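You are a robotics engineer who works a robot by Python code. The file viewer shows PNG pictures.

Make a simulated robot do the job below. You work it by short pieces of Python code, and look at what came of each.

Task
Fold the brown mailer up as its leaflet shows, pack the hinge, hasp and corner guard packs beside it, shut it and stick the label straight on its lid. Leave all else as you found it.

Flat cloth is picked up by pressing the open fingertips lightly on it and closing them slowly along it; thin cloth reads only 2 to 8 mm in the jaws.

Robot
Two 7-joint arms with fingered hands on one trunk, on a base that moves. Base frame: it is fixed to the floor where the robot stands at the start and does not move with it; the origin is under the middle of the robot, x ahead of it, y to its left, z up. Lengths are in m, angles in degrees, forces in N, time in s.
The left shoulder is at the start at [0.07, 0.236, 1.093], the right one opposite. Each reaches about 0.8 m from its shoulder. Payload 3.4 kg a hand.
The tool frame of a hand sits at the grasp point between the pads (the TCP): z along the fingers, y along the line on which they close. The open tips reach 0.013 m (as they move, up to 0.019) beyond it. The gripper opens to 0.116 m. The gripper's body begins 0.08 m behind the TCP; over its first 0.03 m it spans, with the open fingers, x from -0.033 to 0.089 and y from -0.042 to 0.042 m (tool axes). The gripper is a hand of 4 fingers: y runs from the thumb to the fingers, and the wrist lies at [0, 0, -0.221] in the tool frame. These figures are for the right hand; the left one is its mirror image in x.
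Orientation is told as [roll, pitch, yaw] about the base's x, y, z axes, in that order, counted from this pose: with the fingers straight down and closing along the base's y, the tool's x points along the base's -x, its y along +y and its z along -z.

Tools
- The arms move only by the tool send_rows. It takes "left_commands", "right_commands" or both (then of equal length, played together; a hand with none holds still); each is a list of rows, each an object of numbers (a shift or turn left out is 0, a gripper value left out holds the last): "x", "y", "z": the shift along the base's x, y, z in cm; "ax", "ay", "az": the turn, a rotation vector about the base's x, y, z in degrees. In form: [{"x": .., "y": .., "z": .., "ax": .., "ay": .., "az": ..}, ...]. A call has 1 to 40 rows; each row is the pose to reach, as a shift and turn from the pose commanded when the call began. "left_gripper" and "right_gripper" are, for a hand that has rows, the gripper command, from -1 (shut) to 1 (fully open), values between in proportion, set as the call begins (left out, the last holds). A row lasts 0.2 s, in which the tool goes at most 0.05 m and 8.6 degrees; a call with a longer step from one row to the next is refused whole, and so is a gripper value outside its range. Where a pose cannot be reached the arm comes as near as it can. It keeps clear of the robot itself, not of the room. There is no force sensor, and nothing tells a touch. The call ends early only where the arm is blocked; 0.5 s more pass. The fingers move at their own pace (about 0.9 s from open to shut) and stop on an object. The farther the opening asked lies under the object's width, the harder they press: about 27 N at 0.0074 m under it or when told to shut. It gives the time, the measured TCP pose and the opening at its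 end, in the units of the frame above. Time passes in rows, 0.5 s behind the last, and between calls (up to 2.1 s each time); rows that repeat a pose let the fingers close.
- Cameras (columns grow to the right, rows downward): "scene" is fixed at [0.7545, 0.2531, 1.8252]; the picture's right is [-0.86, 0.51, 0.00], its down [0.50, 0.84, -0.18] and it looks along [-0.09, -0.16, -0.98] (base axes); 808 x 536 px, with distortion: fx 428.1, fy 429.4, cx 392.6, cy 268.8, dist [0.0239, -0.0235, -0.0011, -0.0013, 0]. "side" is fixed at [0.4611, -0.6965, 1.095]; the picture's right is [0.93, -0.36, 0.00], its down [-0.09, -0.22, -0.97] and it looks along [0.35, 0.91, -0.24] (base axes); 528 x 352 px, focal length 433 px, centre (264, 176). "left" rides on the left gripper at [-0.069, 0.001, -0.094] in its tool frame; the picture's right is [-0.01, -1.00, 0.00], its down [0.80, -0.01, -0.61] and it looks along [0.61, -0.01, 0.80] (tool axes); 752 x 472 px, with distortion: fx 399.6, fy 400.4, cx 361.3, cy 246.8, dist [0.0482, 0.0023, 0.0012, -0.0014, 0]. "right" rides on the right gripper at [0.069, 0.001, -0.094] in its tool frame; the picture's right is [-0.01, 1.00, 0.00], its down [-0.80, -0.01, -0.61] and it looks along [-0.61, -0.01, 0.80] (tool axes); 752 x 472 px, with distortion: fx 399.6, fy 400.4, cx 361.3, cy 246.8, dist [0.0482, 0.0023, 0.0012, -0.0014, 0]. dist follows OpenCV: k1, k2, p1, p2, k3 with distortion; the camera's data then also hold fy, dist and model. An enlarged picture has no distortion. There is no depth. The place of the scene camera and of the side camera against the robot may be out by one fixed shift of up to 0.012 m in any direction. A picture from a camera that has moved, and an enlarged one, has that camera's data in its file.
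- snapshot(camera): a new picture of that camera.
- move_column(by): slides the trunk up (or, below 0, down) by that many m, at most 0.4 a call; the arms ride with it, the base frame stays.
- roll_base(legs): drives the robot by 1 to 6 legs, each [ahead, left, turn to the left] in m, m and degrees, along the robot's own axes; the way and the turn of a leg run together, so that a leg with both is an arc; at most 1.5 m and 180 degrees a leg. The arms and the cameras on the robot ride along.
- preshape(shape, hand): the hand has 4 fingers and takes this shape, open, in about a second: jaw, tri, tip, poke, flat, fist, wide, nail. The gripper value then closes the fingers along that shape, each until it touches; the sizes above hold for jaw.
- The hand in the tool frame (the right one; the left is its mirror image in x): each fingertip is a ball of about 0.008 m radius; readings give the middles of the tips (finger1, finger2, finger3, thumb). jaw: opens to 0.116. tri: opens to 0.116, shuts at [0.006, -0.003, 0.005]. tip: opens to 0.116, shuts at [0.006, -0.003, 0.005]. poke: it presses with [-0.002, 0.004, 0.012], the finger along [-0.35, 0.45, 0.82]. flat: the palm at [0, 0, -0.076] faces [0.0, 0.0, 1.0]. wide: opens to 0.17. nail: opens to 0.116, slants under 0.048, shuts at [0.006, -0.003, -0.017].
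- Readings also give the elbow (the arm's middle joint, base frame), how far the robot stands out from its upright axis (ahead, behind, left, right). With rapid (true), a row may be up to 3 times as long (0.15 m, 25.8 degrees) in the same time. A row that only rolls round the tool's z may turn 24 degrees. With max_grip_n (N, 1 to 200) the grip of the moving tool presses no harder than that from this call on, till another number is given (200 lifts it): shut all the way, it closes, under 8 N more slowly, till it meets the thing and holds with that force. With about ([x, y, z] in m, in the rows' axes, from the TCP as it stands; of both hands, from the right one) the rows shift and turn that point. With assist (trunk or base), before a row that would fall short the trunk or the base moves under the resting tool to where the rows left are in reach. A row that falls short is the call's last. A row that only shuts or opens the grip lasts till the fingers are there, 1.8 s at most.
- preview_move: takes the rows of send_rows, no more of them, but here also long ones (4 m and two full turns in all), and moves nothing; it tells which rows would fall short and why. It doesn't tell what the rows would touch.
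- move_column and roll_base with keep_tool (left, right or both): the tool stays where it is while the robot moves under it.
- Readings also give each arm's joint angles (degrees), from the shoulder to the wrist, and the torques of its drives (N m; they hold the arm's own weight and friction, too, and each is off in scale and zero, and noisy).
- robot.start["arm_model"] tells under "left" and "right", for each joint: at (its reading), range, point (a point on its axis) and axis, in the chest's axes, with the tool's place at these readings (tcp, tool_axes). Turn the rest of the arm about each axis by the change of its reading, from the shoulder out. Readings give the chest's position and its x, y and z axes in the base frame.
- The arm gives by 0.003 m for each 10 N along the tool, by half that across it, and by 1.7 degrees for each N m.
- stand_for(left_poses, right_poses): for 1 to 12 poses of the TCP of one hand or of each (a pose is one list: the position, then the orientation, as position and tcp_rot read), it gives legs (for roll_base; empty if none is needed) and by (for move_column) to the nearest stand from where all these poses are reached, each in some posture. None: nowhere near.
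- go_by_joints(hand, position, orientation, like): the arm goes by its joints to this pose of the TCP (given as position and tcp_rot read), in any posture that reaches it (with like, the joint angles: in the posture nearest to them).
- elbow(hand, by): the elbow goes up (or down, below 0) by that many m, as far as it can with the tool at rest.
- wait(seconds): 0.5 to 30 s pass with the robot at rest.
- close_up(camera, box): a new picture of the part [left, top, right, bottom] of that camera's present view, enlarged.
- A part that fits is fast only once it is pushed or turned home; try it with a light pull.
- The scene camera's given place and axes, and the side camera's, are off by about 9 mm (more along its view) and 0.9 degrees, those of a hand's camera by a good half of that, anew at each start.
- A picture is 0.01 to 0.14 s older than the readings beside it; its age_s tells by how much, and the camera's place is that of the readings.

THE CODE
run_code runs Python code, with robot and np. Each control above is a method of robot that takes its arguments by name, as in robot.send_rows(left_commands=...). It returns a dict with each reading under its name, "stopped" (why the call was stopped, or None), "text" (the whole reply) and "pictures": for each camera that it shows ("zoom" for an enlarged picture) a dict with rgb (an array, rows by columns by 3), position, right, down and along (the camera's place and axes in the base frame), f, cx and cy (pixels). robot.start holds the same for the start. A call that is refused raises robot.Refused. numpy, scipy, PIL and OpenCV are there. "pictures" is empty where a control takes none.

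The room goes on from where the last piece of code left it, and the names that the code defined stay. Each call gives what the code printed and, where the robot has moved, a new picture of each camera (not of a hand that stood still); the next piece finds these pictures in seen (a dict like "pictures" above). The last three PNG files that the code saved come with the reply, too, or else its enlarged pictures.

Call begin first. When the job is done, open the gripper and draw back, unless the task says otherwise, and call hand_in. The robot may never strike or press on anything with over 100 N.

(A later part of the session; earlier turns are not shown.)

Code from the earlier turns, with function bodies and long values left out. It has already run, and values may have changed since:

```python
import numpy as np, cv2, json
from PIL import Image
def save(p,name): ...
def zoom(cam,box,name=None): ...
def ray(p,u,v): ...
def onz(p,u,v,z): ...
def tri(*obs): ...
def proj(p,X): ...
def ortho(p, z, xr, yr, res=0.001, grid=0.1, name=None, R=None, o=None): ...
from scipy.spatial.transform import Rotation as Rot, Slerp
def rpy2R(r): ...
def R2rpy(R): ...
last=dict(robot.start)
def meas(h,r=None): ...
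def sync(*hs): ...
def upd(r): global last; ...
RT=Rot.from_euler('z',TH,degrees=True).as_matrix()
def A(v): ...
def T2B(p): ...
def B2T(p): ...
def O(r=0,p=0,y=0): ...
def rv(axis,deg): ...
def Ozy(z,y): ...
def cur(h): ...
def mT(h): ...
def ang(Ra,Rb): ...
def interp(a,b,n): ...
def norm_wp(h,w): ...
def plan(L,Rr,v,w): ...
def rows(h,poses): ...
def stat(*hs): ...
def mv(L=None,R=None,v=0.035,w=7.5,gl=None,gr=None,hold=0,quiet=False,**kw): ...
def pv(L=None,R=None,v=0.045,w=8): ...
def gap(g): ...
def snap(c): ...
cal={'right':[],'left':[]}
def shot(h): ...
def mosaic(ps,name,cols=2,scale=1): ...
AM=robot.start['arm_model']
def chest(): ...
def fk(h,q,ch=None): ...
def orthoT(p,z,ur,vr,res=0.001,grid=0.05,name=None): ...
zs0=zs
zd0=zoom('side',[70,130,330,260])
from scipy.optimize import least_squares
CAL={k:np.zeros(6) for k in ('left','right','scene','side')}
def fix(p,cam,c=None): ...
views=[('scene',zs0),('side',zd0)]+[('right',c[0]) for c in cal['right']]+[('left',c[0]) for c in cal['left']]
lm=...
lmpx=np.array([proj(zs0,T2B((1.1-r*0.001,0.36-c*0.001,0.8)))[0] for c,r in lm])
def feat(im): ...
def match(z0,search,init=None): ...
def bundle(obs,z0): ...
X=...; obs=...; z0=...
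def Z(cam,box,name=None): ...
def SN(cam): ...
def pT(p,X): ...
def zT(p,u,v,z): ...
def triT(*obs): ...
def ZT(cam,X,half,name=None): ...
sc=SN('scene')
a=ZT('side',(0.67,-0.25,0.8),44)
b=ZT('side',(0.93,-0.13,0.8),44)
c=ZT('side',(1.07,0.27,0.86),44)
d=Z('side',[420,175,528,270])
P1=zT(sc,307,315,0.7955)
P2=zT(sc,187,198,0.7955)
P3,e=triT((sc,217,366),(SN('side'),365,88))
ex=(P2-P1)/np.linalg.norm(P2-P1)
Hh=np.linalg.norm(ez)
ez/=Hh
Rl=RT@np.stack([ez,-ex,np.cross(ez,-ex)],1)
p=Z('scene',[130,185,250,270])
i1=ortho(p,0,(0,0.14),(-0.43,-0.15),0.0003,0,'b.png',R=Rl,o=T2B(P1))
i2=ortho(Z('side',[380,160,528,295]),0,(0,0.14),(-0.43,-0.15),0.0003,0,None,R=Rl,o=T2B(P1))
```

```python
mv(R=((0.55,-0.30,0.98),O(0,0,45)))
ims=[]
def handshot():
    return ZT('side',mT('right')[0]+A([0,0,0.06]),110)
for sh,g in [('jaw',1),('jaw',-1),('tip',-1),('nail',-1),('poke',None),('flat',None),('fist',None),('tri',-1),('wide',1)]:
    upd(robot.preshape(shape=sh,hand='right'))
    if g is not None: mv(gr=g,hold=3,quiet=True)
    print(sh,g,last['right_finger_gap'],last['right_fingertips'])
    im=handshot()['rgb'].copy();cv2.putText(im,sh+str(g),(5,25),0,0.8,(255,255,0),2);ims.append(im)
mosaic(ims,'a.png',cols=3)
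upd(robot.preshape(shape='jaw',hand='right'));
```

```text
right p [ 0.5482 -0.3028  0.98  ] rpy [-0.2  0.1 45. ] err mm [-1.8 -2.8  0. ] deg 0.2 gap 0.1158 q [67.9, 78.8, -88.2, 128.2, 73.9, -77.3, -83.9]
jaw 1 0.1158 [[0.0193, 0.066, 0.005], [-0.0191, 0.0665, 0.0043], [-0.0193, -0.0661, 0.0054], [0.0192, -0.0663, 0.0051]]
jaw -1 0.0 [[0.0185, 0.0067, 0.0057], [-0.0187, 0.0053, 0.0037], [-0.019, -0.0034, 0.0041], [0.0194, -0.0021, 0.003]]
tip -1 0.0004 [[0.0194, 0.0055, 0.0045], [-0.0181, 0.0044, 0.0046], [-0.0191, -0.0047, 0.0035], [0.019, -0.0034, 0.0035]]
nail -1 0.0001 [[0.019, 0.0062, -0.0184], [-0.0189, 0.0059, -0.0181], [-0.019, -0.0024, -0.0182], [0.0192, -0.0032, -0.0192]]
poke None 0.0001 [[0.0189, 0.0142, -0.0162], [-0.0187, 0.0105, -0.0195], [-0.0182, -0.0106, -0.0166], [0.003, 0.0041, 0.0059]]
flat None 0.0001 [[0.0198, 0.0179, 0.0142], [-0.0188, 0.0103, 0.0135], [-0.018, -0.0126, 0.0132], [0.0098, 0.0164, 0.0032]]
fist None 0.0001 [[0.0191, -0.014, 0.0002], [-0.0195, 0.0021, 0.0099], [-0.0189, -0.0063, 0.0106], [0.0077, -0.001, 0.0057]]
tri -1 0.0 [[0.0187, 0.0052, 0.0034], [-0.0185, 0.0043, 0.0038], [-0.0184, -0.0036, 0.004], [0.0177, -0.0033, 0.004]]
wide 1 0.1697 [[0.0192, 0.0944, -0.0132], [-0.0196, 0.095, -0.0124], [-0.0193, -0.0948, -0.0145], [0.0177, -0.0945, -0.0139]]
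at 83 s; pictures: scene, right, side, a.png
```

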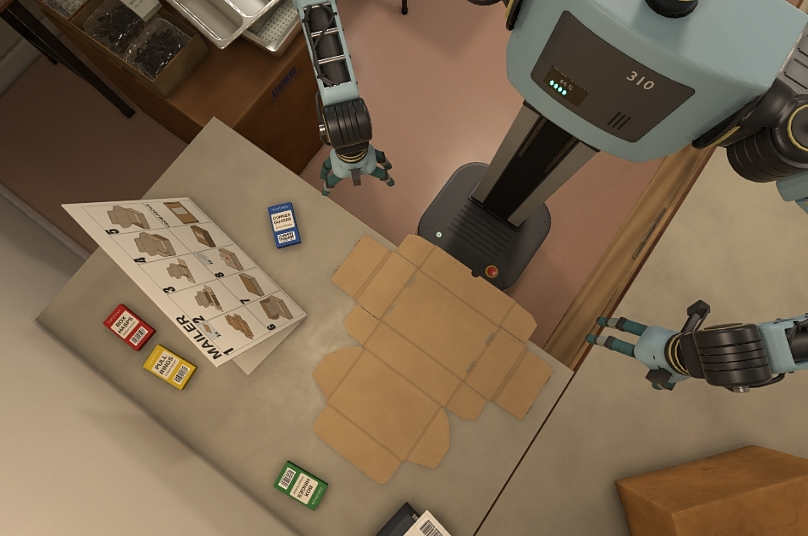

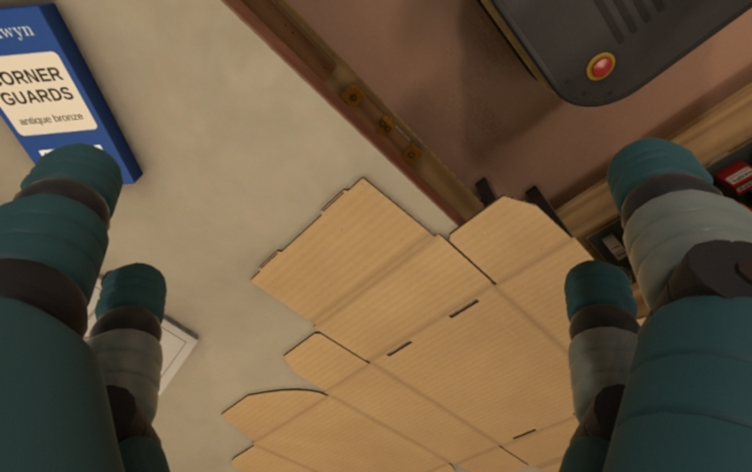

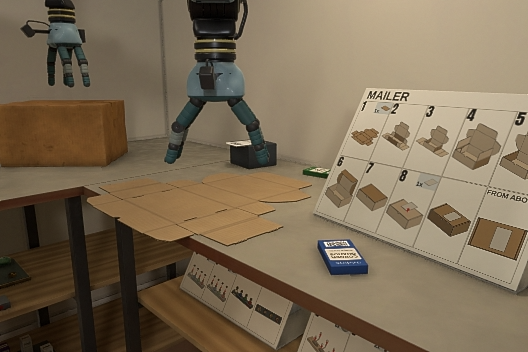

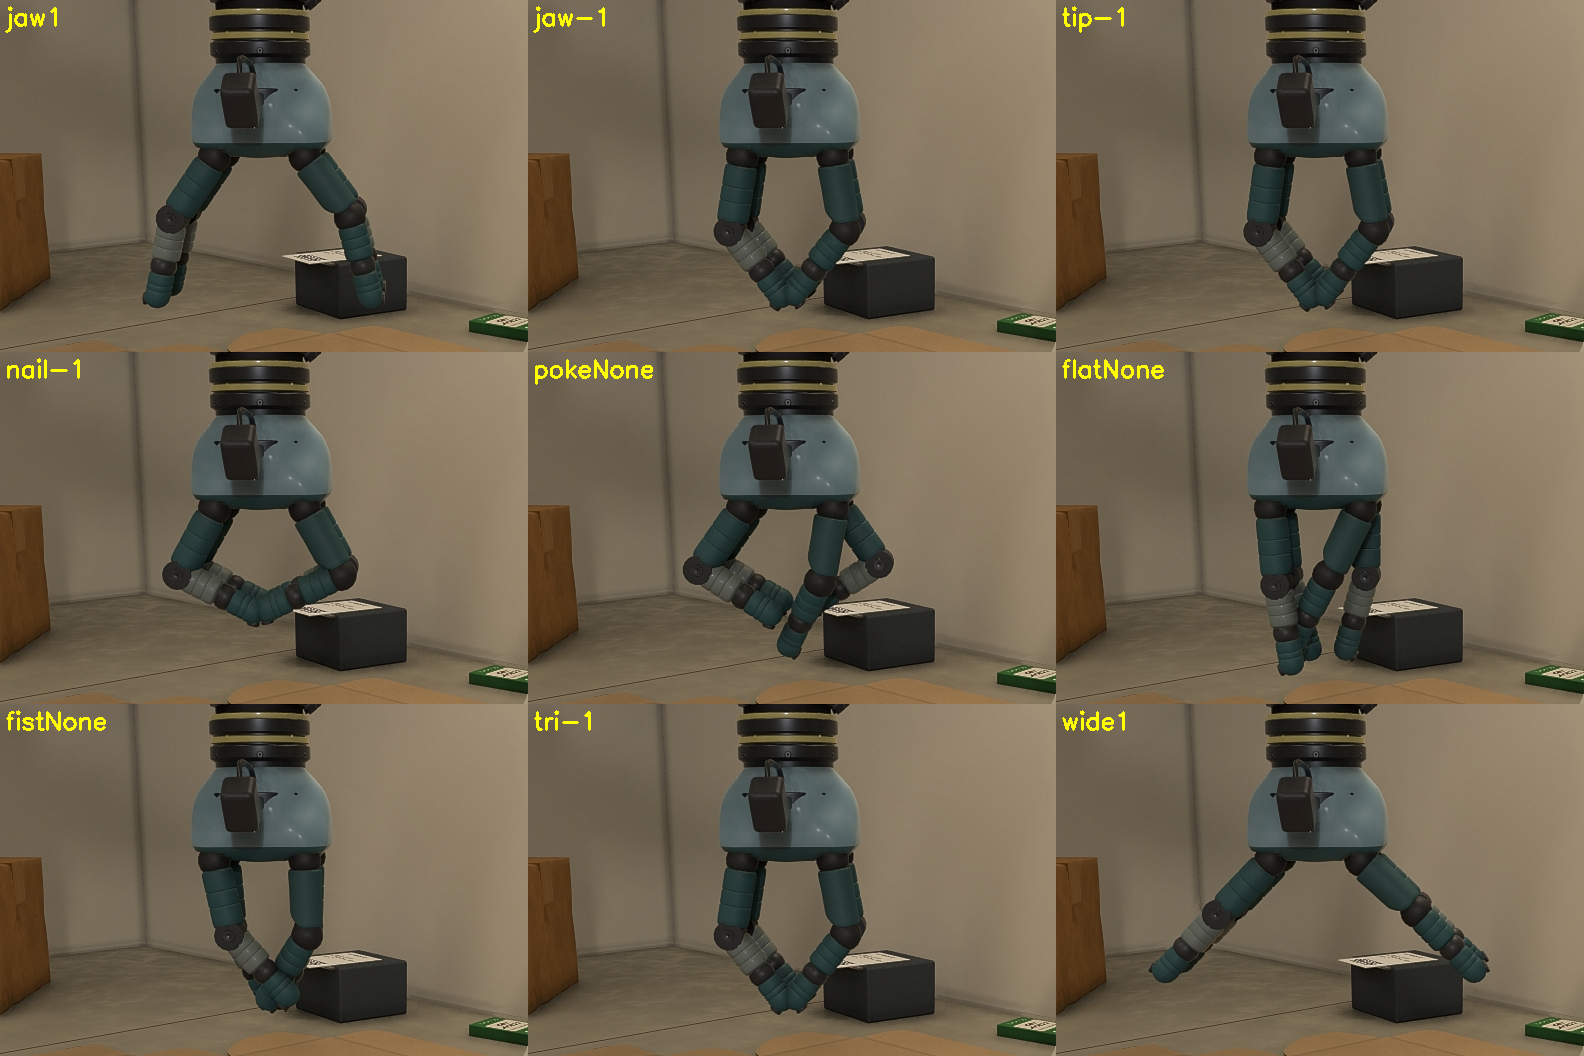

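```python
sc=SN('scene');sd=SN('side')
print('carton corner',triT((sc,615,481),(sd,124,100)),triT((sc,757,447),(sd,79,104)))
print('leaflet top right',zT(sc,62,205,1.06))
# ---- blank model (box frame: x to the back, y left, origin floor centre, mid-plane)
HD,HW,HH=0.0757,0.120,0.0745
def Hm(R=np.eye(3),p=(0,0,0)):
    M=np.eye(4);M[:3,:3]=R;M[:3,3]=p;return M
def child(M,p,out,deg):
    # child frame: x outward from the crease, z = inner face normal, y along the crease
    return M@Hm(rv([0,0,1],out) if out else np.eye(3),(p[0],p[1],0))@Hm(rv([0,1,0],-deg) if deg else np.eye(3))
def rect(l,w): return [(0,-w),(l,-w),(l,w),(0,w)]
ear=[(0,0.003),(0.068,0.003),(0.0715,0.007),(0.0715,0.0565),(0.046,0.069),(0,0.0725)]
wing=[(0,0.004),(0.011,0.006),(0.022,0.011),(0.033,0.02),(0.044,0.032),(0.054,0.047),(0.065,0.066),(0.065,0.12),(0,0.143)]
st=dict(u=0.6722,v=0.022,z=0.7972,yaw=-0.2,pitch=0,roll=0,F=0,B=0,FL=0,FR=0,BL=0,BR=0,SL=0,SR=0,RL=0,RR=0,IL=0,IR=0,lid=0,WL=0,WR=0,T=0)
def panels(s=None,**kw):
    s=dict(s or st);s.update(kw)
    M=Hm(Rot.from_euler('xyz',[s['roll'],s['pitch'],s['yaw']],degrees=True).as_matrix(),(s['u'],s['v'],s['z']))
    P={'floor':(M,[(-HD,-HW),(HD,-HW),(HD,HW),(-HD,HW)])}
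    F=child(M,(-HD,0),180,s['F']);P['F']=(F,[(0,-.1175),(HH,-.1175),(HH,-.01),(HH-.009,-.005),(HH-.009,.005),(HH,.01),(HH,.1175),(0,.1175)])
    B=child(M,(HD,0),0,s['B']);P['B']=(B,rect(0.074,.1175))
    for n,W,sg in (('FR',F,1),('FL',F,-1),('BL',B,1),('BR',B,-1)):
        P[n]=(child(W,(0,sg*.1175),90*sg,s[n]),[(a,-sg*b) for a,b in ear])
    for n,sg in (('L',1),('R',-1)):
        S_=child(M,(0,sg*HW),90*sg,s['S'+n]);P['S'+n]=(S_,rect(0.075,0.0772))
        R_=child(S_,(0.075,0),0,s['R'+n]);P['R'+n]=(R_,rect(0.007,0.073))
        P['I'+n]=(child(R_,(0.007,0),0,s['I'+n]),[(0,-.073),(.072,-.0703),(.072,-.055),(.0745,-.053),(.0745,-.028),(.072,-.026),(.072,.026),(.0745,.028),(.0745,.053),(.072,.055),(.072,.0703),(0,.073)])
    Lm=child(B,(0.074,0),0,s['lid']);P['lid']=(Lm,rect(0.149,.1095))
    for n,sg in (('WL',1),('WR',-1)): P[n]=(child(Lm,(0,sg*.109),90*sg,s[n]),[(a,-sg*b) for a,b in wing])
    P['T']=(child(Lm,(0.149,0),0,s['T']),[(0,-.104),(.047,-.104),(.06,-.0995),(.069,-.084),(.069,.084),(.06,.0995),(.047,.104),(0,.104)])
    return P
def pp(n,x,y,z=0,s=None,**kw): return (panels(s,**kw)[n][0]@A([x,y,z,1]))[:3]
def overlay(p,name=None,s=None,only=None,scale=1,**kw):
    im=np.asarray(p['rgb']).astype(np.uint8).copy()
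    if scale!=1: im=cv2.resize(im,None,fx=scale,fy=scale,interpolation=cv2.INTER_CUBIC)
    cam=B2T(p['position']);al=B2T(p['along'])
    for n,(M,poly) in panels(s,**kw).items():
        if only and n not in only: continue
        z=0.0015*np.sign((cam-M[:3,3])@M[:3,2])
        V=np.array([(M@A([a,b,z,1]))[:3] for a,b in poly+poly[:1]])
        for a,b in zip(V[:-1],V[1:]):
            Q=a+(b-a)*np.linspace(0,1,8)[:,None];d=Q-cam;dz=d@al
            Q=Q[dz>0.45*np.linalg.norm(d,axis=1)]
            if len(Q)>1: cv2.polylines(im,[(((pT(p,Q)+.5)*scale-.5)*16).astype(np.int32)],False,(0,255,255),1,cv2.LINE_AA,4)
    if name: Image.fromarray(im).save(name)
    return im
overlay(Z('scene',[270,210,620,500]),'a.png');overlay(Z('side',[70,130,330,260]),'b.png',scale=2);
```

```text
carton corner (array([0.7448, 0.4112, 1.0127]), [0.0037, 0.0037]) (array([0.6074, 0.5355, 1.0305]), [0.0619, 0.0619])
leaflet top right [ 0.9315 -0.6725  1.06  ]
at 83 s; pictures: a.png, b.png
```

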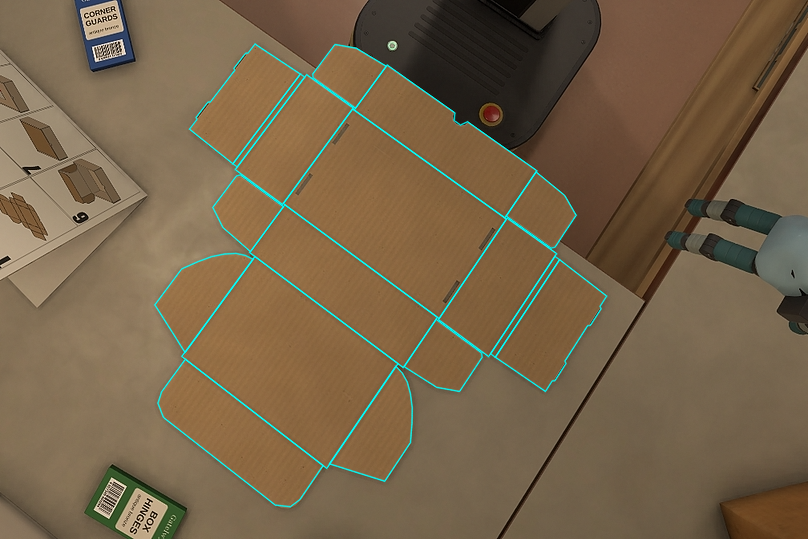

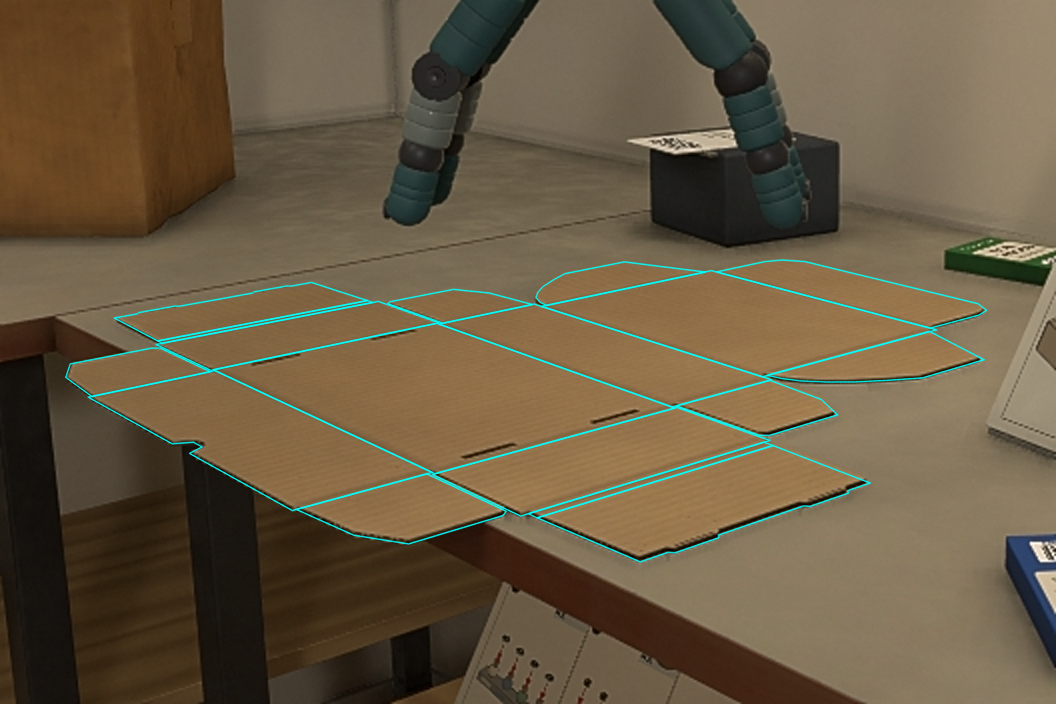

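```python
mv(L=((0.55,0.2,1.08),O(0,0,130)),R=((0.52,-0.2,1.08),O(0,0,60)),gl=-1,gr=gap(0.04))
upd(robot.roll_base(legs=[[0.04,0.035,0]]));upd(robot.move_column(by=-0.10));sync();stat()
print(B2T(list(last['robot x, y, heading'][:2])+[0]),last['chest position'])
def Rp(phi): return rv([0,1,0],phi-90)@O(0,0,90)
pv(L=[((0.70,0.085,0.85),O(0,0,90)),((0.70,0.085,0.81),O(0,0,90))])
pv(R=[((0.49,-0.05,0.90),Rp(60)),((0.49,-0.05,0.80),Rp(20)),((0.53,-0.05,0.80),Rp(20)),((0.55,-0.05,0.84),Rp(50)),((0.6,-0.05,0.86),Rp(85)),((0.63,-0.05,0.85),Rp(100))])
```

```text
left p [0.5512 0.1991 1.0796] rpy [ -0.3  -0.3 129.8] err mm [ 1.2 -0.9 -0.4] deg 0.5 gap 0.0664 q [81.0, 67.0, -82.6, 132.6, 86.5, -92.0, -74.8]
right p [ 0.5166 -0.2022  1.0802] rpy [ 0.1  0.  60.1] err mm [-3.4 -2.2  0.2] deg 0.1 gap 0.0388 q [77.1, 64.6, -79.0, 139.4, 85.8, -93.6, -76.0]
left p [0.5911 0.2334 0.9796] rpy [  0.   -0.3 129.9] err mm [0. 0. 0.] deg 0.0 gap 0.0 q [80.4, 67.0, -82.2, 132.4, 86.5, -92.0, -74.9]
right p [ 0.5575 -0.167   0.9796] rpy [ 0.1 -0.1 60.2] err mm [0. 0. 0.] deg 0.0 gap 0.0387 q [76.3, 64.7, -78.5, 139.5, 85.5, -93.7, -76.1]
[0.232  0.0185 0.    ] [0.211, 0.1116, 1.2134]
every row is in reach
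left fingertips at the last pose, as now bent (base frame): [[0.597, 0.367, 0.804], [0.615, 0.333, 0.805], [0.623, 0.337, 0.805], [0.605, 0.371, 0.806]]
right hand would fall short: row 1, 2, 3, 4 (row 1: joint 4 at its end (1 is at the shoulder); short by 0.131 m and 35.0 degrees; another posture of the arm reaches the last pose; with assist the robot looks for a place from which the rows are in reach)
right fingertips at the last pose, as now bent (base frame): [[0.581, 0.171, 0.85], [0.566, 0.206, 0.85], [0.616, 0.227, 0.841], [0.631, 0.192, 0.841]]
at 89 s; pictures: scene, right, left, side
```

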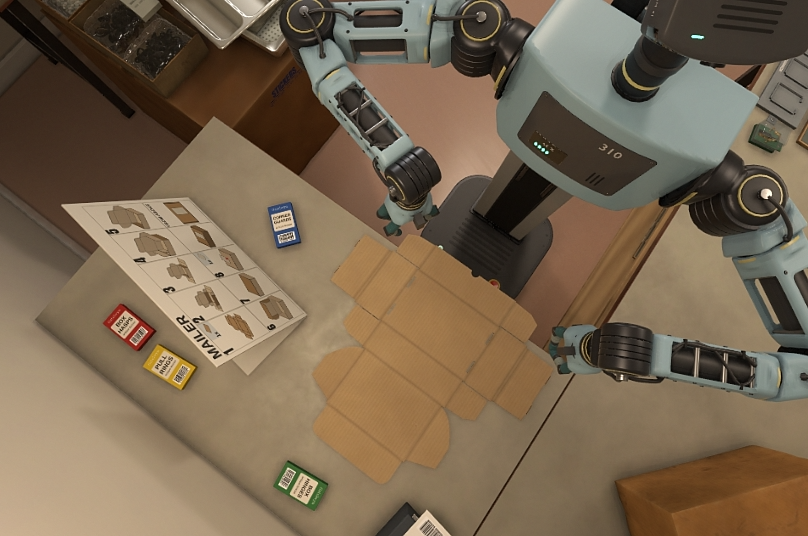

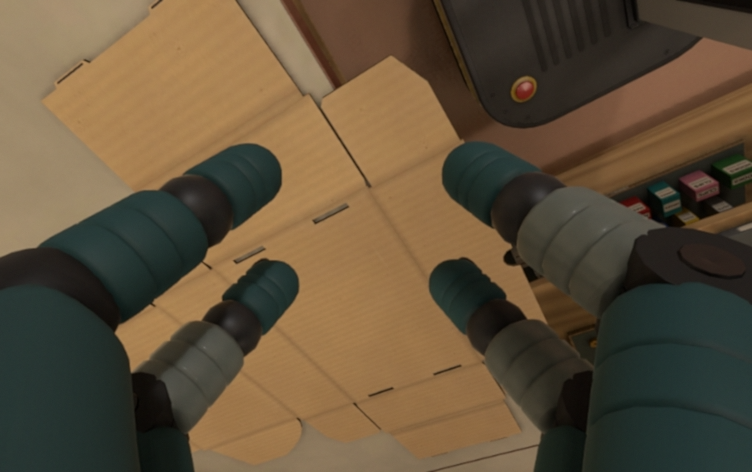

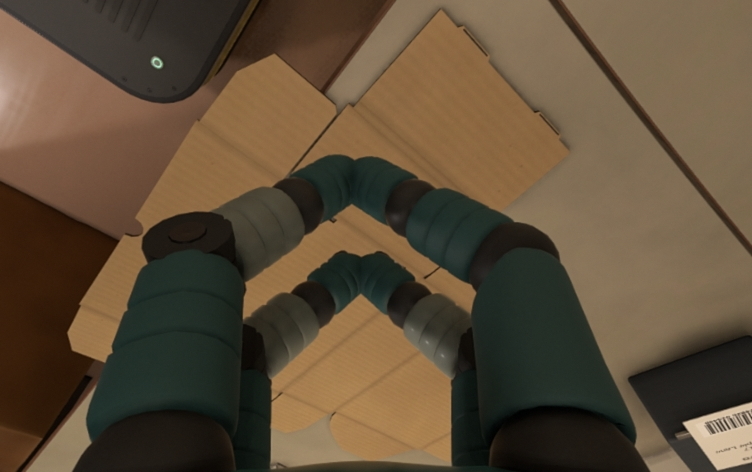

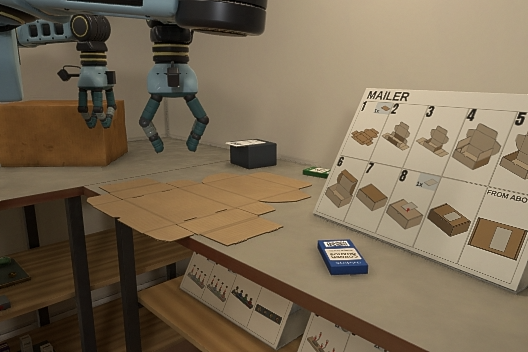

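```python
for phi in (45,35,25):
    print('phi',phi)
    pv(R=[((0.50,-0.15,0.90),Rp(90)),((0.49,-0.08,0.82),Rp(70)),((0.49,-0.05,0.80),Rp(phi)),((0.53,-0.05,0.80),Rp(phi)),((0.55,-0.05,0.84),Rp(55)),((0.6,-0.05,0.86),Rp(85)),((0.63,-0.05,0.85),Rp(100))])
```

```text
phi 45
right hand would fall short: row 1, 2, 3, 4 (row 1: joint 4 at its end (1 is at the shoulder); short by 0.046 m and 13.0 degrees; another posture of the arm reaches the last pose; with assist the robot looks for a place from which the rows are in reach)
right fingertips at the last pose, as now bent (base frame): [[0.581, 0.171, 0.85], [0.566, 0.206, 0.85], [0.616, 0.227, 0.841], [0.631, 0.192, 0.841]]
phi 35
right hand would fall short: row 1, 2, 3, 4, 5 (row 1: joint 4 at its end (1 is at the shoulder); short by 0.046 m and 13.0 degrees; another posture of the arm reaches the last pose; with assist the robot looks for a place from which the rows are in reach)
right fingertips at the last pose, as now bent (base frame): [[0.581, 0.171, 0.85], [0.566, 0.206, 0.85], [0.616, 0.227, 0.841], [0.631, 0.192, 0.841]]
phi 25
right hand would fall short: row 1, 2, 3, 4, 5 (row 1: joint 4 at its end (1 is at the shoulder); short by 0.046 m and 13.0 degrees; another posture of the arm reaches the last pose; with assist the robot looks for a place from which the rows are in reach)
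right fingertips at the last pose, as now bent (base frame): [[0.581, 0.171, 0.85], [0.566, 0.206, 0.85], [0.616, 0.227, 0.841], [0.631, 0.192, 0.841]]
at 89 s; pictures: scene, side
```

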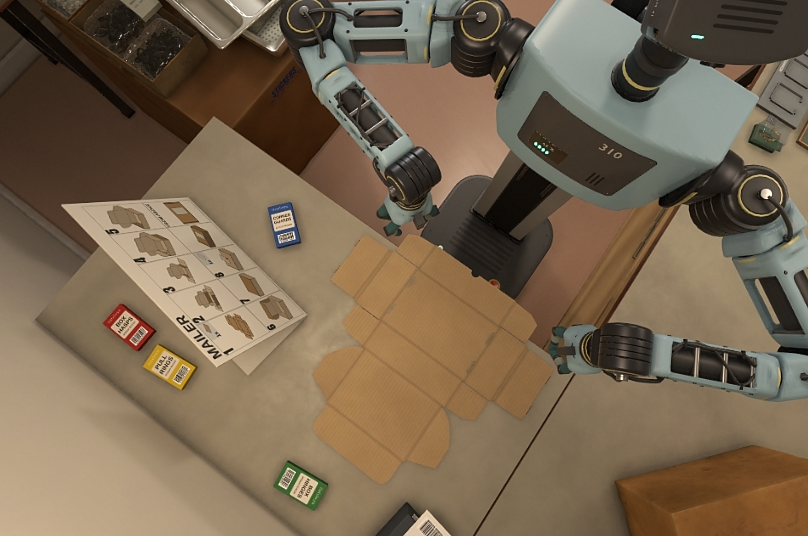

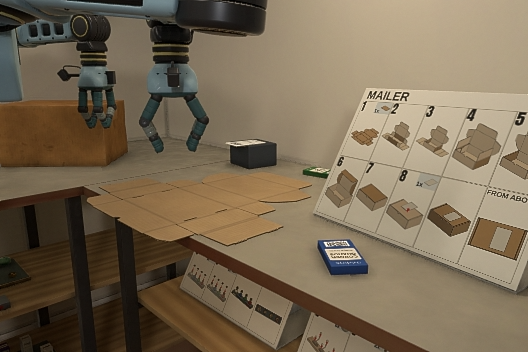

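```python
def ik(h,p,R,q0,ch=None,it=60):
    q=A(q0).copy();lo,hi=A(AM[h]['range']).T
    for _ in range(it):
        t,Rt,pts,ax=fk(h,q,ch)
        e=np.concatenate([p-t,Rot.from_matrix(R@Rt.T).as_rotvec()*0.25])
        if np.linalg.norm(e)<2e-4: break
        J=np.vstack([np.cross(ax,t-pts).T,ax.T*0.25])
        free=np.ones(7,bool)
        for _ in range(3):
            Jf=J*free;dq=np.degrees(Jf.T@np.linalg.solve(Jf@Jf.T+1e-4*np.eye(6),e))
            out=((q+dq<lo)|(q+dq>hi))&((q<=lo+1e-6)|(q>=hi-1e-6))
            if not (out&free).any(): break
            free&=~out
        q=np.clip(q+dq*min(1,10/max(1e-9,np.abs(dq).max())),lo,hi)
    return q,np.linalg.norm(e)
def wd(h,p,R):
    c,C=chest();sh=B2T(c+C@A(AM[h]['point'][1]));w=A(p)-R[:,2]*0.221
    return round(float(np.linalg.norm(w-sh)),3)
def show(h,wps):
    q=last[h+'_joint angles'];prev=cur(h)
    for p,R in norm_wp(h,wps):
        for a in interp(prev,(p,R),6): q,e=ik(h,a[0],a[1],q)
        prev=(p,R);print(h,p,'d',wd(h,p,R),'q',q.round(0),'err %.3f'%e,'elbow',fk(h,q)[2][3].round(2))
upd(robot.move_column(by=0.05));sync()
W=[((0.55,-0.14,0.90),Rp(90)),((0.49,-0.08,0.84),Rp(75)),((0.48,-0.05,0.80),Rp(35)),((0.53,-0.05,0.80),Rp(35)),((0.55,-0.05,0.84),Rp(55)),((0.6,-0.05,0.86),Rp(85)),((0.63,-0.05,0.85),Rp(100))]
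show('right',W);pv(R=W)
show('left',[((0.70,0.085,0.85),O(0,0,90)),((0.70,0.085,0.81),O(0,0,90))])
```

```text
right [ 0.55 -0.14  0.9 ] d 0.294 q [  64.   56.  -94.  131.   62.  -81. -102.] err 0.000 elbow [ 0.46 -0.43  1.18]
right [ 0.49 -0.08  0.84] d 0.281 q [  51.   41. -108.  134.   24.  -86.  -77.] err 0.000 elbow [ 0.47 -0.38  1.11]
right [ 0.48 -0.05  0.8 ] d 0.374 q [  35.   21. -128.  111.  -29. -105.  -58.] err 0.000 elbow [ 0.44 -0.3   1.04]
right [ 0.53 -0.05  0.8 ] d 0.377 q [  41.   23. -125.  111.  -25.  -98.  -59.] err 0.000 elbow [ 0.46 -0.3   1.05]
right [ 0.55 -0.05  0.84] d 0.317 q [  50.   32. -112.  126.    3.  -91.  -72.] err 0.000 elbow [ 0.49 -0.34  1.1 ]
right [ 0.6  -0.05  0.86] d 0.371 q [ 60.  33. -93. 112.  54. -81. -97.] err 0.000 elbow [ 0.51 -0.34  1.14]
right [ 0.63 -0.05  0.85] d 0.446 q [  61.   26.  -89.   91.   73.  -83. -114.] err 0.000 elbow [ 0.53 -0.31  1.14]
every row is in reach
right fingertips at the last pose, as now bent (base frame): [[0.581, 0.171, 0.849], [0.566, 0.206, 0.849], [0.616, 0.228, 0.84], [0.632, 0.193, 0.839]]
left [0.7   0.085 0.85 ] d 0.472 q [  68.   22.  -95.   83.   71.  -74. -116.] err 0.000 elbow [0.55 0.33 1.16]
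left [0.7   0.085 0.81 ] d 0.49 q [  64.   20.  -97.   76.   69.  -70. -118.] err 0.000 elbow [0.54 0.32 1.14]
at 91 s; pictures: scene, right, left, side
```

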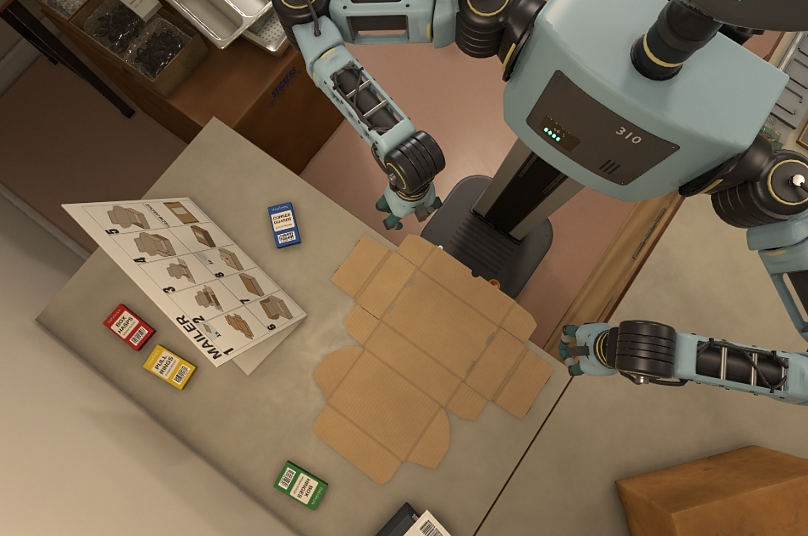

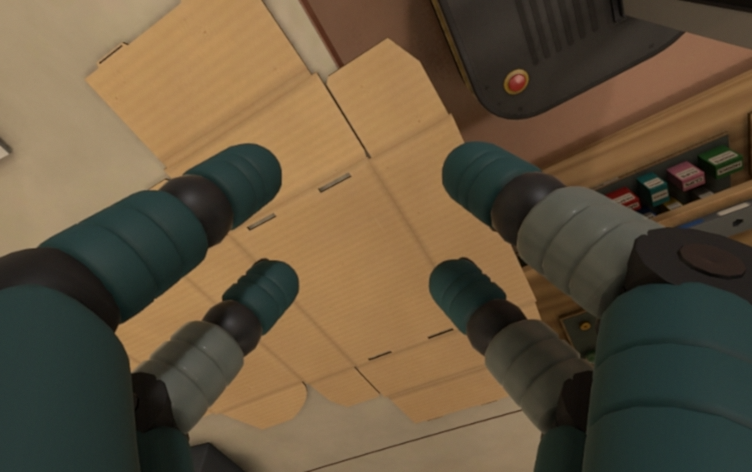

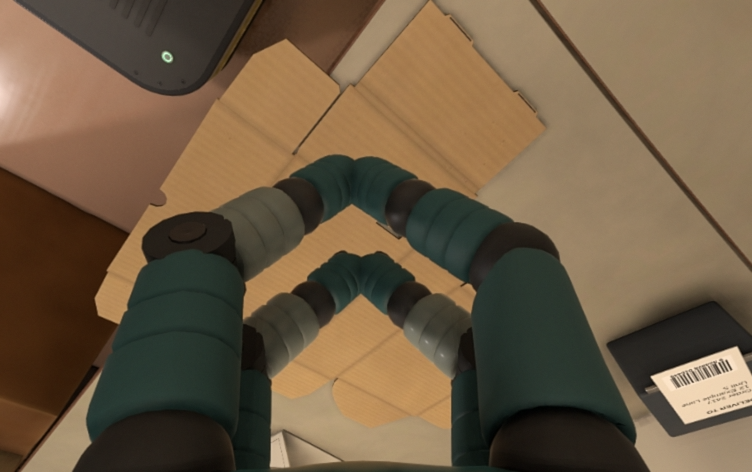

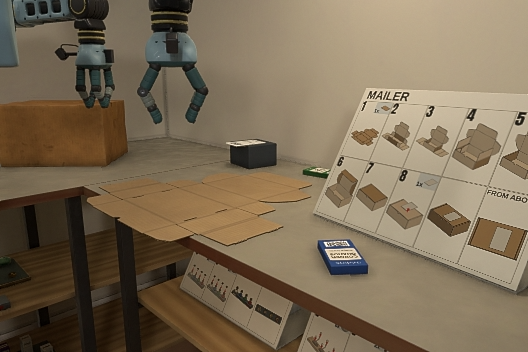

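```python
def tau(h): return A(last[h+'_joint torques'])
def force(h,t0):
    t,Rt,pts,ax=fk(h,last[h+'_joint angles']);J=np.cross(ax,t-pts)
    w=1/A([0.5,0.5,0.35,0.3,0.12,0.12,0.1])
    return -np.linalg.lstsq(J*w[:,None],(tau(h)-t0)*w,rcond=None)[0]   # force on the hand
def tips(h):
    p,R=mT(h);return A(last[h+'_fingertips'])@R.T+p
def rel(h,d): return (cur(h)[0]+A(d),None)
mv(L=[((0.70,0.085,0.87),O(0,0,90)),((0.70,0.085,0.825),None)],hold=2)
t0=tau('left')
for z in (0.817,0.814,0.812,0.810,0.808,0.806):
    mv(L=((0.70,0.085,z),None),hold=1,quiet=True)
    print(z,mT('left')[0],force('left',t0).round(1),tips('left')[:,2],tau('left'))
```

```text
left p [0.6994 0.0831 0.8265] rpy [-0.1 -0.1 89.9] err mm [-0.6 -1.9  1.5] deg 0.2 gap 0.0 q [65.7, 21.2, -95.9, 80.2, 69.1, -72.3, -116.5]
0.817 [0.6988 0.0832 0.8168] [0.1 0.1 1.1] [0.8117 0.8132 0.8129 0.814 ] [12.33 -0.46  4.24  1.86 -0.17 -0.04  0.05]
0.814 [0.6986 0.0834 0.8163] [-0.9  0.3  7.7] [0.8126 0.8126 0.8124 0.8137] [10.17 -0.3   2.68  0.77 -0.26  0.08 -0.03]
0.812 [0.6984 0.0834 0.816 ] [-2.2  1.  12.8] [0.8121 0.8123 0.812  0.8134] [ 8.45 -0.3   1.86  0.12 -0.47  0.32 -0.02]
0.81 [0.6984 0.0834 0.8159] [-2.5  2.  16.8] [0.812  0.8122 0.8119 0.8133] [ 6.69 -0.13  1.26  0.23 -0.49  0.58 -0.03]
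0.808 [0.6984 0.0834 0.8159] [-4.7  1.9 23. ] [0.8119 0.8123 0.812  0.8132] [ 5.68  0.66 -0.31 -1.12 -0.8   0.8  -0.07]
0.806 [0.6983 0.0835 0.8158] [-4.9  2.1 25.5] [0.8118 0.8122 0.8119 0.8131] [ 4.55  1.6  -1.   -0.7  -0.93  0.9  -0.06]
at 97 s; pictures: scene, left, side
```

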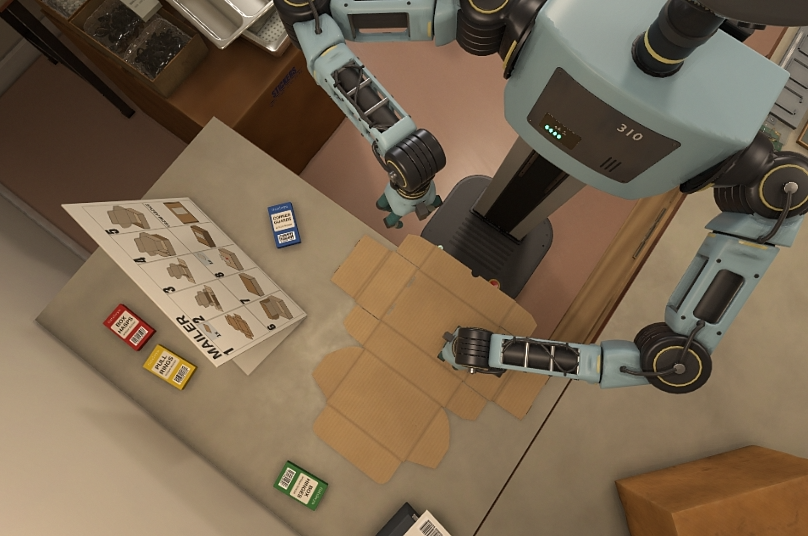

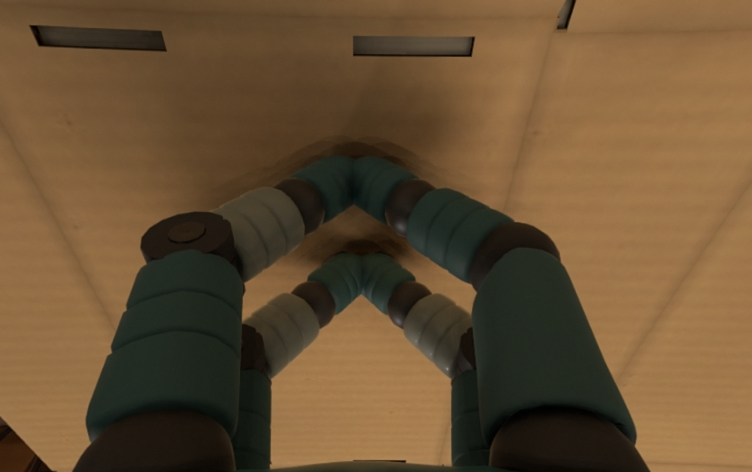

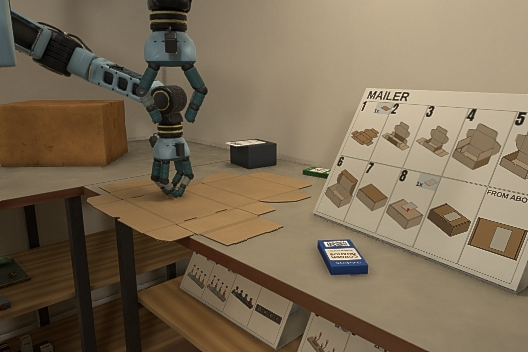

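```python
mv(L=((0.70,0.085,0.810),None),quiet=True)
def tl(h,side):
    t=A(last[h+'_fingertips']);m=t[:2].mean(0) if side>0 else t[2:].mean(0);return m
def tcp_for(h,X,R,side): return A(X)-R@tl(h,side)
mv(R=[((0.55,-0.14,0.90),Rp(90)),((0.49,-0.08,0.84),Rp(75)),((0.49,-0.04,0.804),Rp(35))])
mv(R=(tcp_for('right',(0.539,-0.04,0.779),Rp(35),1),None),v=0.015,hold=1)
print(tips('right'))
overlay(ZT('side',(0.58,-0.04,0.82),70),'a.png',scale=2);
```

```text
right p [ 0.4892 -0.04    0.8036] rpy [-55.1   0.1  90. ] err mm [-0.8 -0.  -0.4] deg 0.1 gap 0.0389 q [33.3, 21.9, -123.7, 110.8, -30.9, -103.3, -61.4]
right p [ 0.5516 -0.0405  0.8029] rpy [-55.1   0.1  90. ] err mm [ 0.6 -0.4 -1.7] deg 0.1 gap 0.0389 q [36.5, 25.4, -116.5, 109.3, -27.8, -94.3, -65.3]
[[ 0.5395 -0.0594  0.7773]
 [ 0.5398 -0.0215  0.7773]
 [ 0.5716 -0.0209  0.8231]
 [ 0.5714 -0.06    0.823 ]]
at 103 s; pictures: scene, right, side, a.png
```

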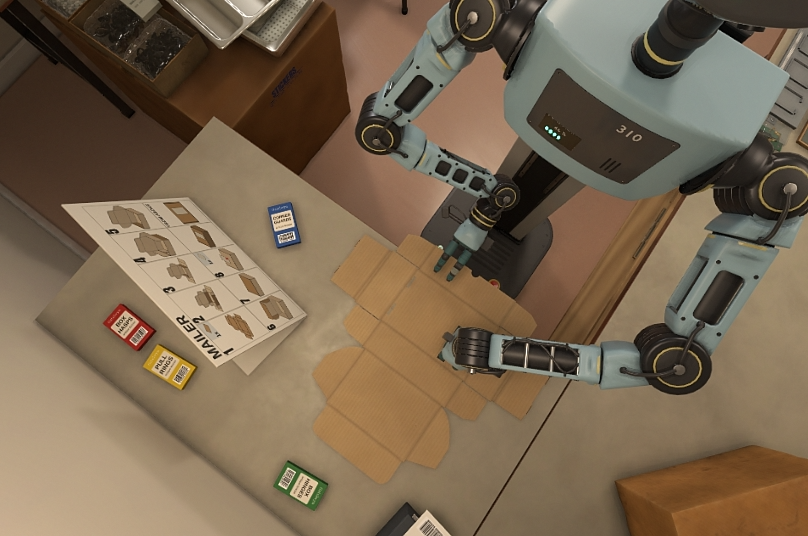

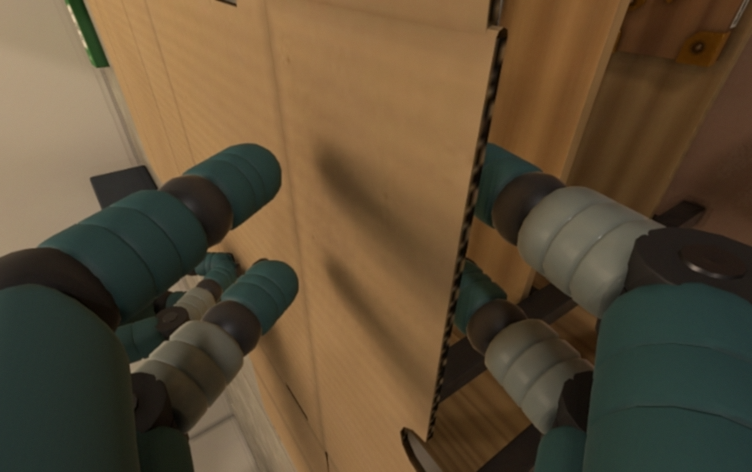

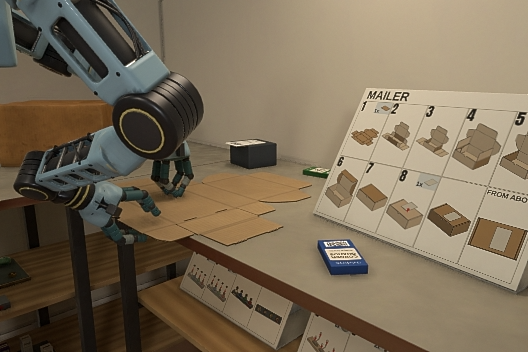

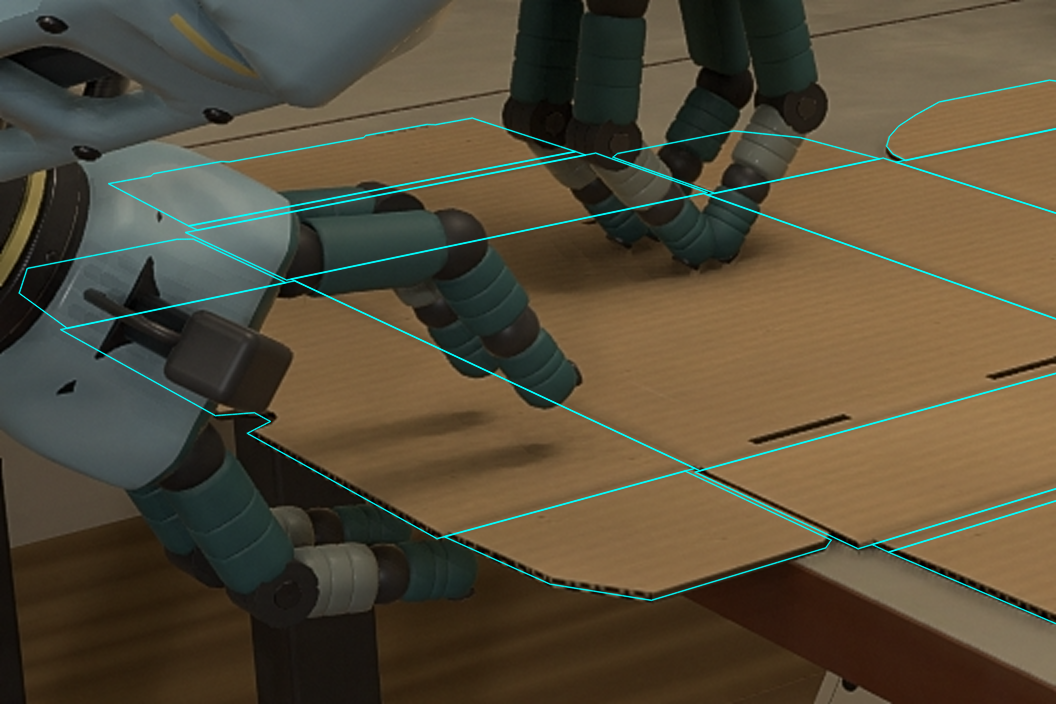

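```python
def fpose(th,r=0.058,off=0.0098,v=-0.04):
    R=Rp(35+max(th,0)*60/115);X=pp('F',r,0,-off,F=th);X[1]=v
    return (tcp_for('right',X,R,1),R)
t0=tau('right')
mv(R=[fpose(t) for t in range(0,61,6)],v=0.012,hold=1);print(force('right',t0).round(1),tips('right'))
a=overlay(SN('right'),F=60,only=['F','FR','FL','floor']);b=overlay(ZT('side',(0.60,-0.04,0.82),88),F=60,only=['F','FR','FL','floor'])
mv(R=[fpose(t) for t in range(54,10,-6)],v=0.012,hold=2)
c=overlay(SN('right'),F=30,only=['F','FR','FL','floor']);d=overlay(ZT('side',(0.60,-0.04,0.82),88),F=30,only=['F','FR','FL','floor'])
mosaic([a,b,c,d],'a.png')
```

```text
right p [ 0.5833 -0.0415  0.856 ] rpy [-23.9  -0.1  90. ] err mm [ 0.7 -1.5 -2.1] deg 0.2 gap 0.0392 q [47.5, 33.4, -94.4, 122.7, 21.2, -87.9, -86.8]
[-3.6 -1.6 -6.4] [[ 0.5592 -0.0608  0.8397]
 [ 0.5585 -0.0228  0.8397]
 [ 0.6109 -0.022   0.863 ]
 [ 0.6107 -0.0611  0.8629]]
right p [ 0.5522 -0.0415  0.8235] rpy [-48.8  -0.2  89.9] err mm [-0.9 -1.8 -1.3] deg 0.2 gap 0.0387 q [38.7, 28.6, -112.4, 117.2, -20.1, -93.8, -70.5]
at 108 s; pictures: scene, right, side, a.png
```

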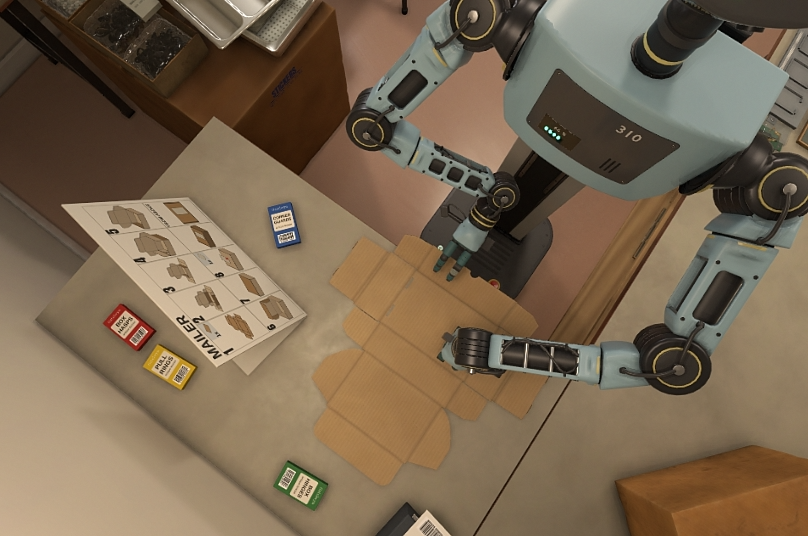

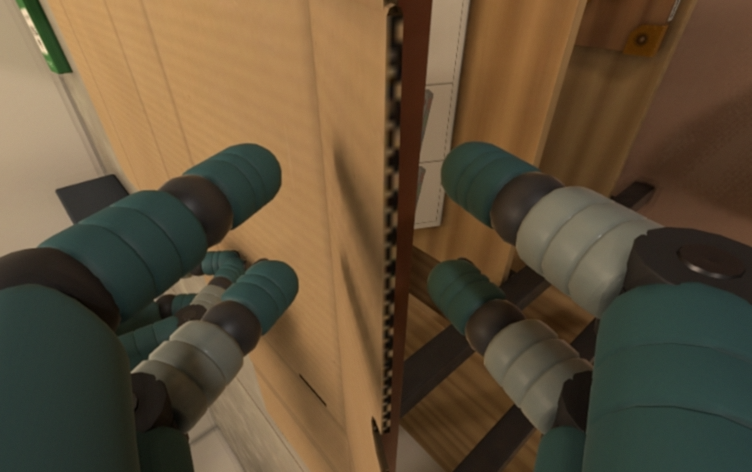

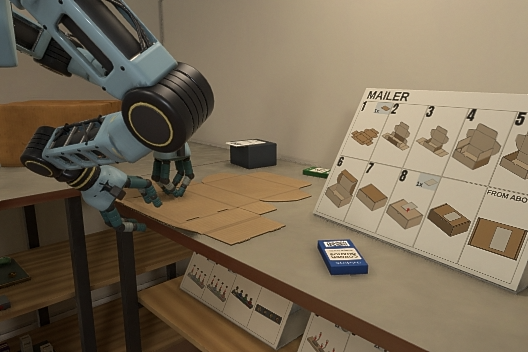

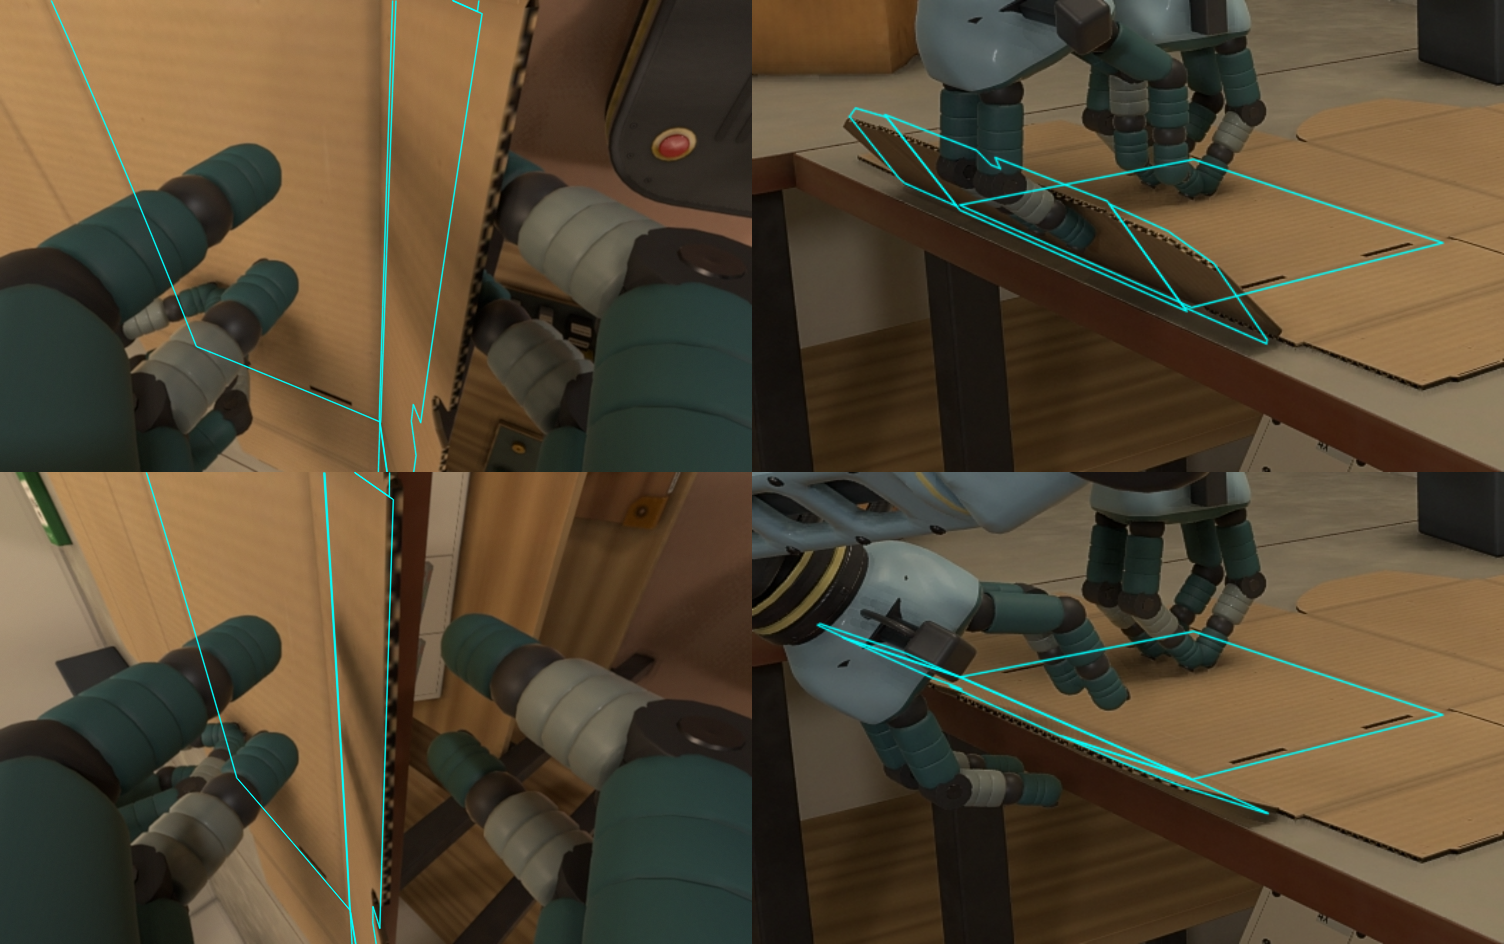

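```python
from matplotlib.path import Path as _P
```

```text
Traceback (most recent call last):
  File "code23", line 1, in <module>
    from matplotlib.path import Path as _P
ModuleNotFoundError: No module named 'matplotlib'
at 108 s; pictures: none, as the robot has not moved
```

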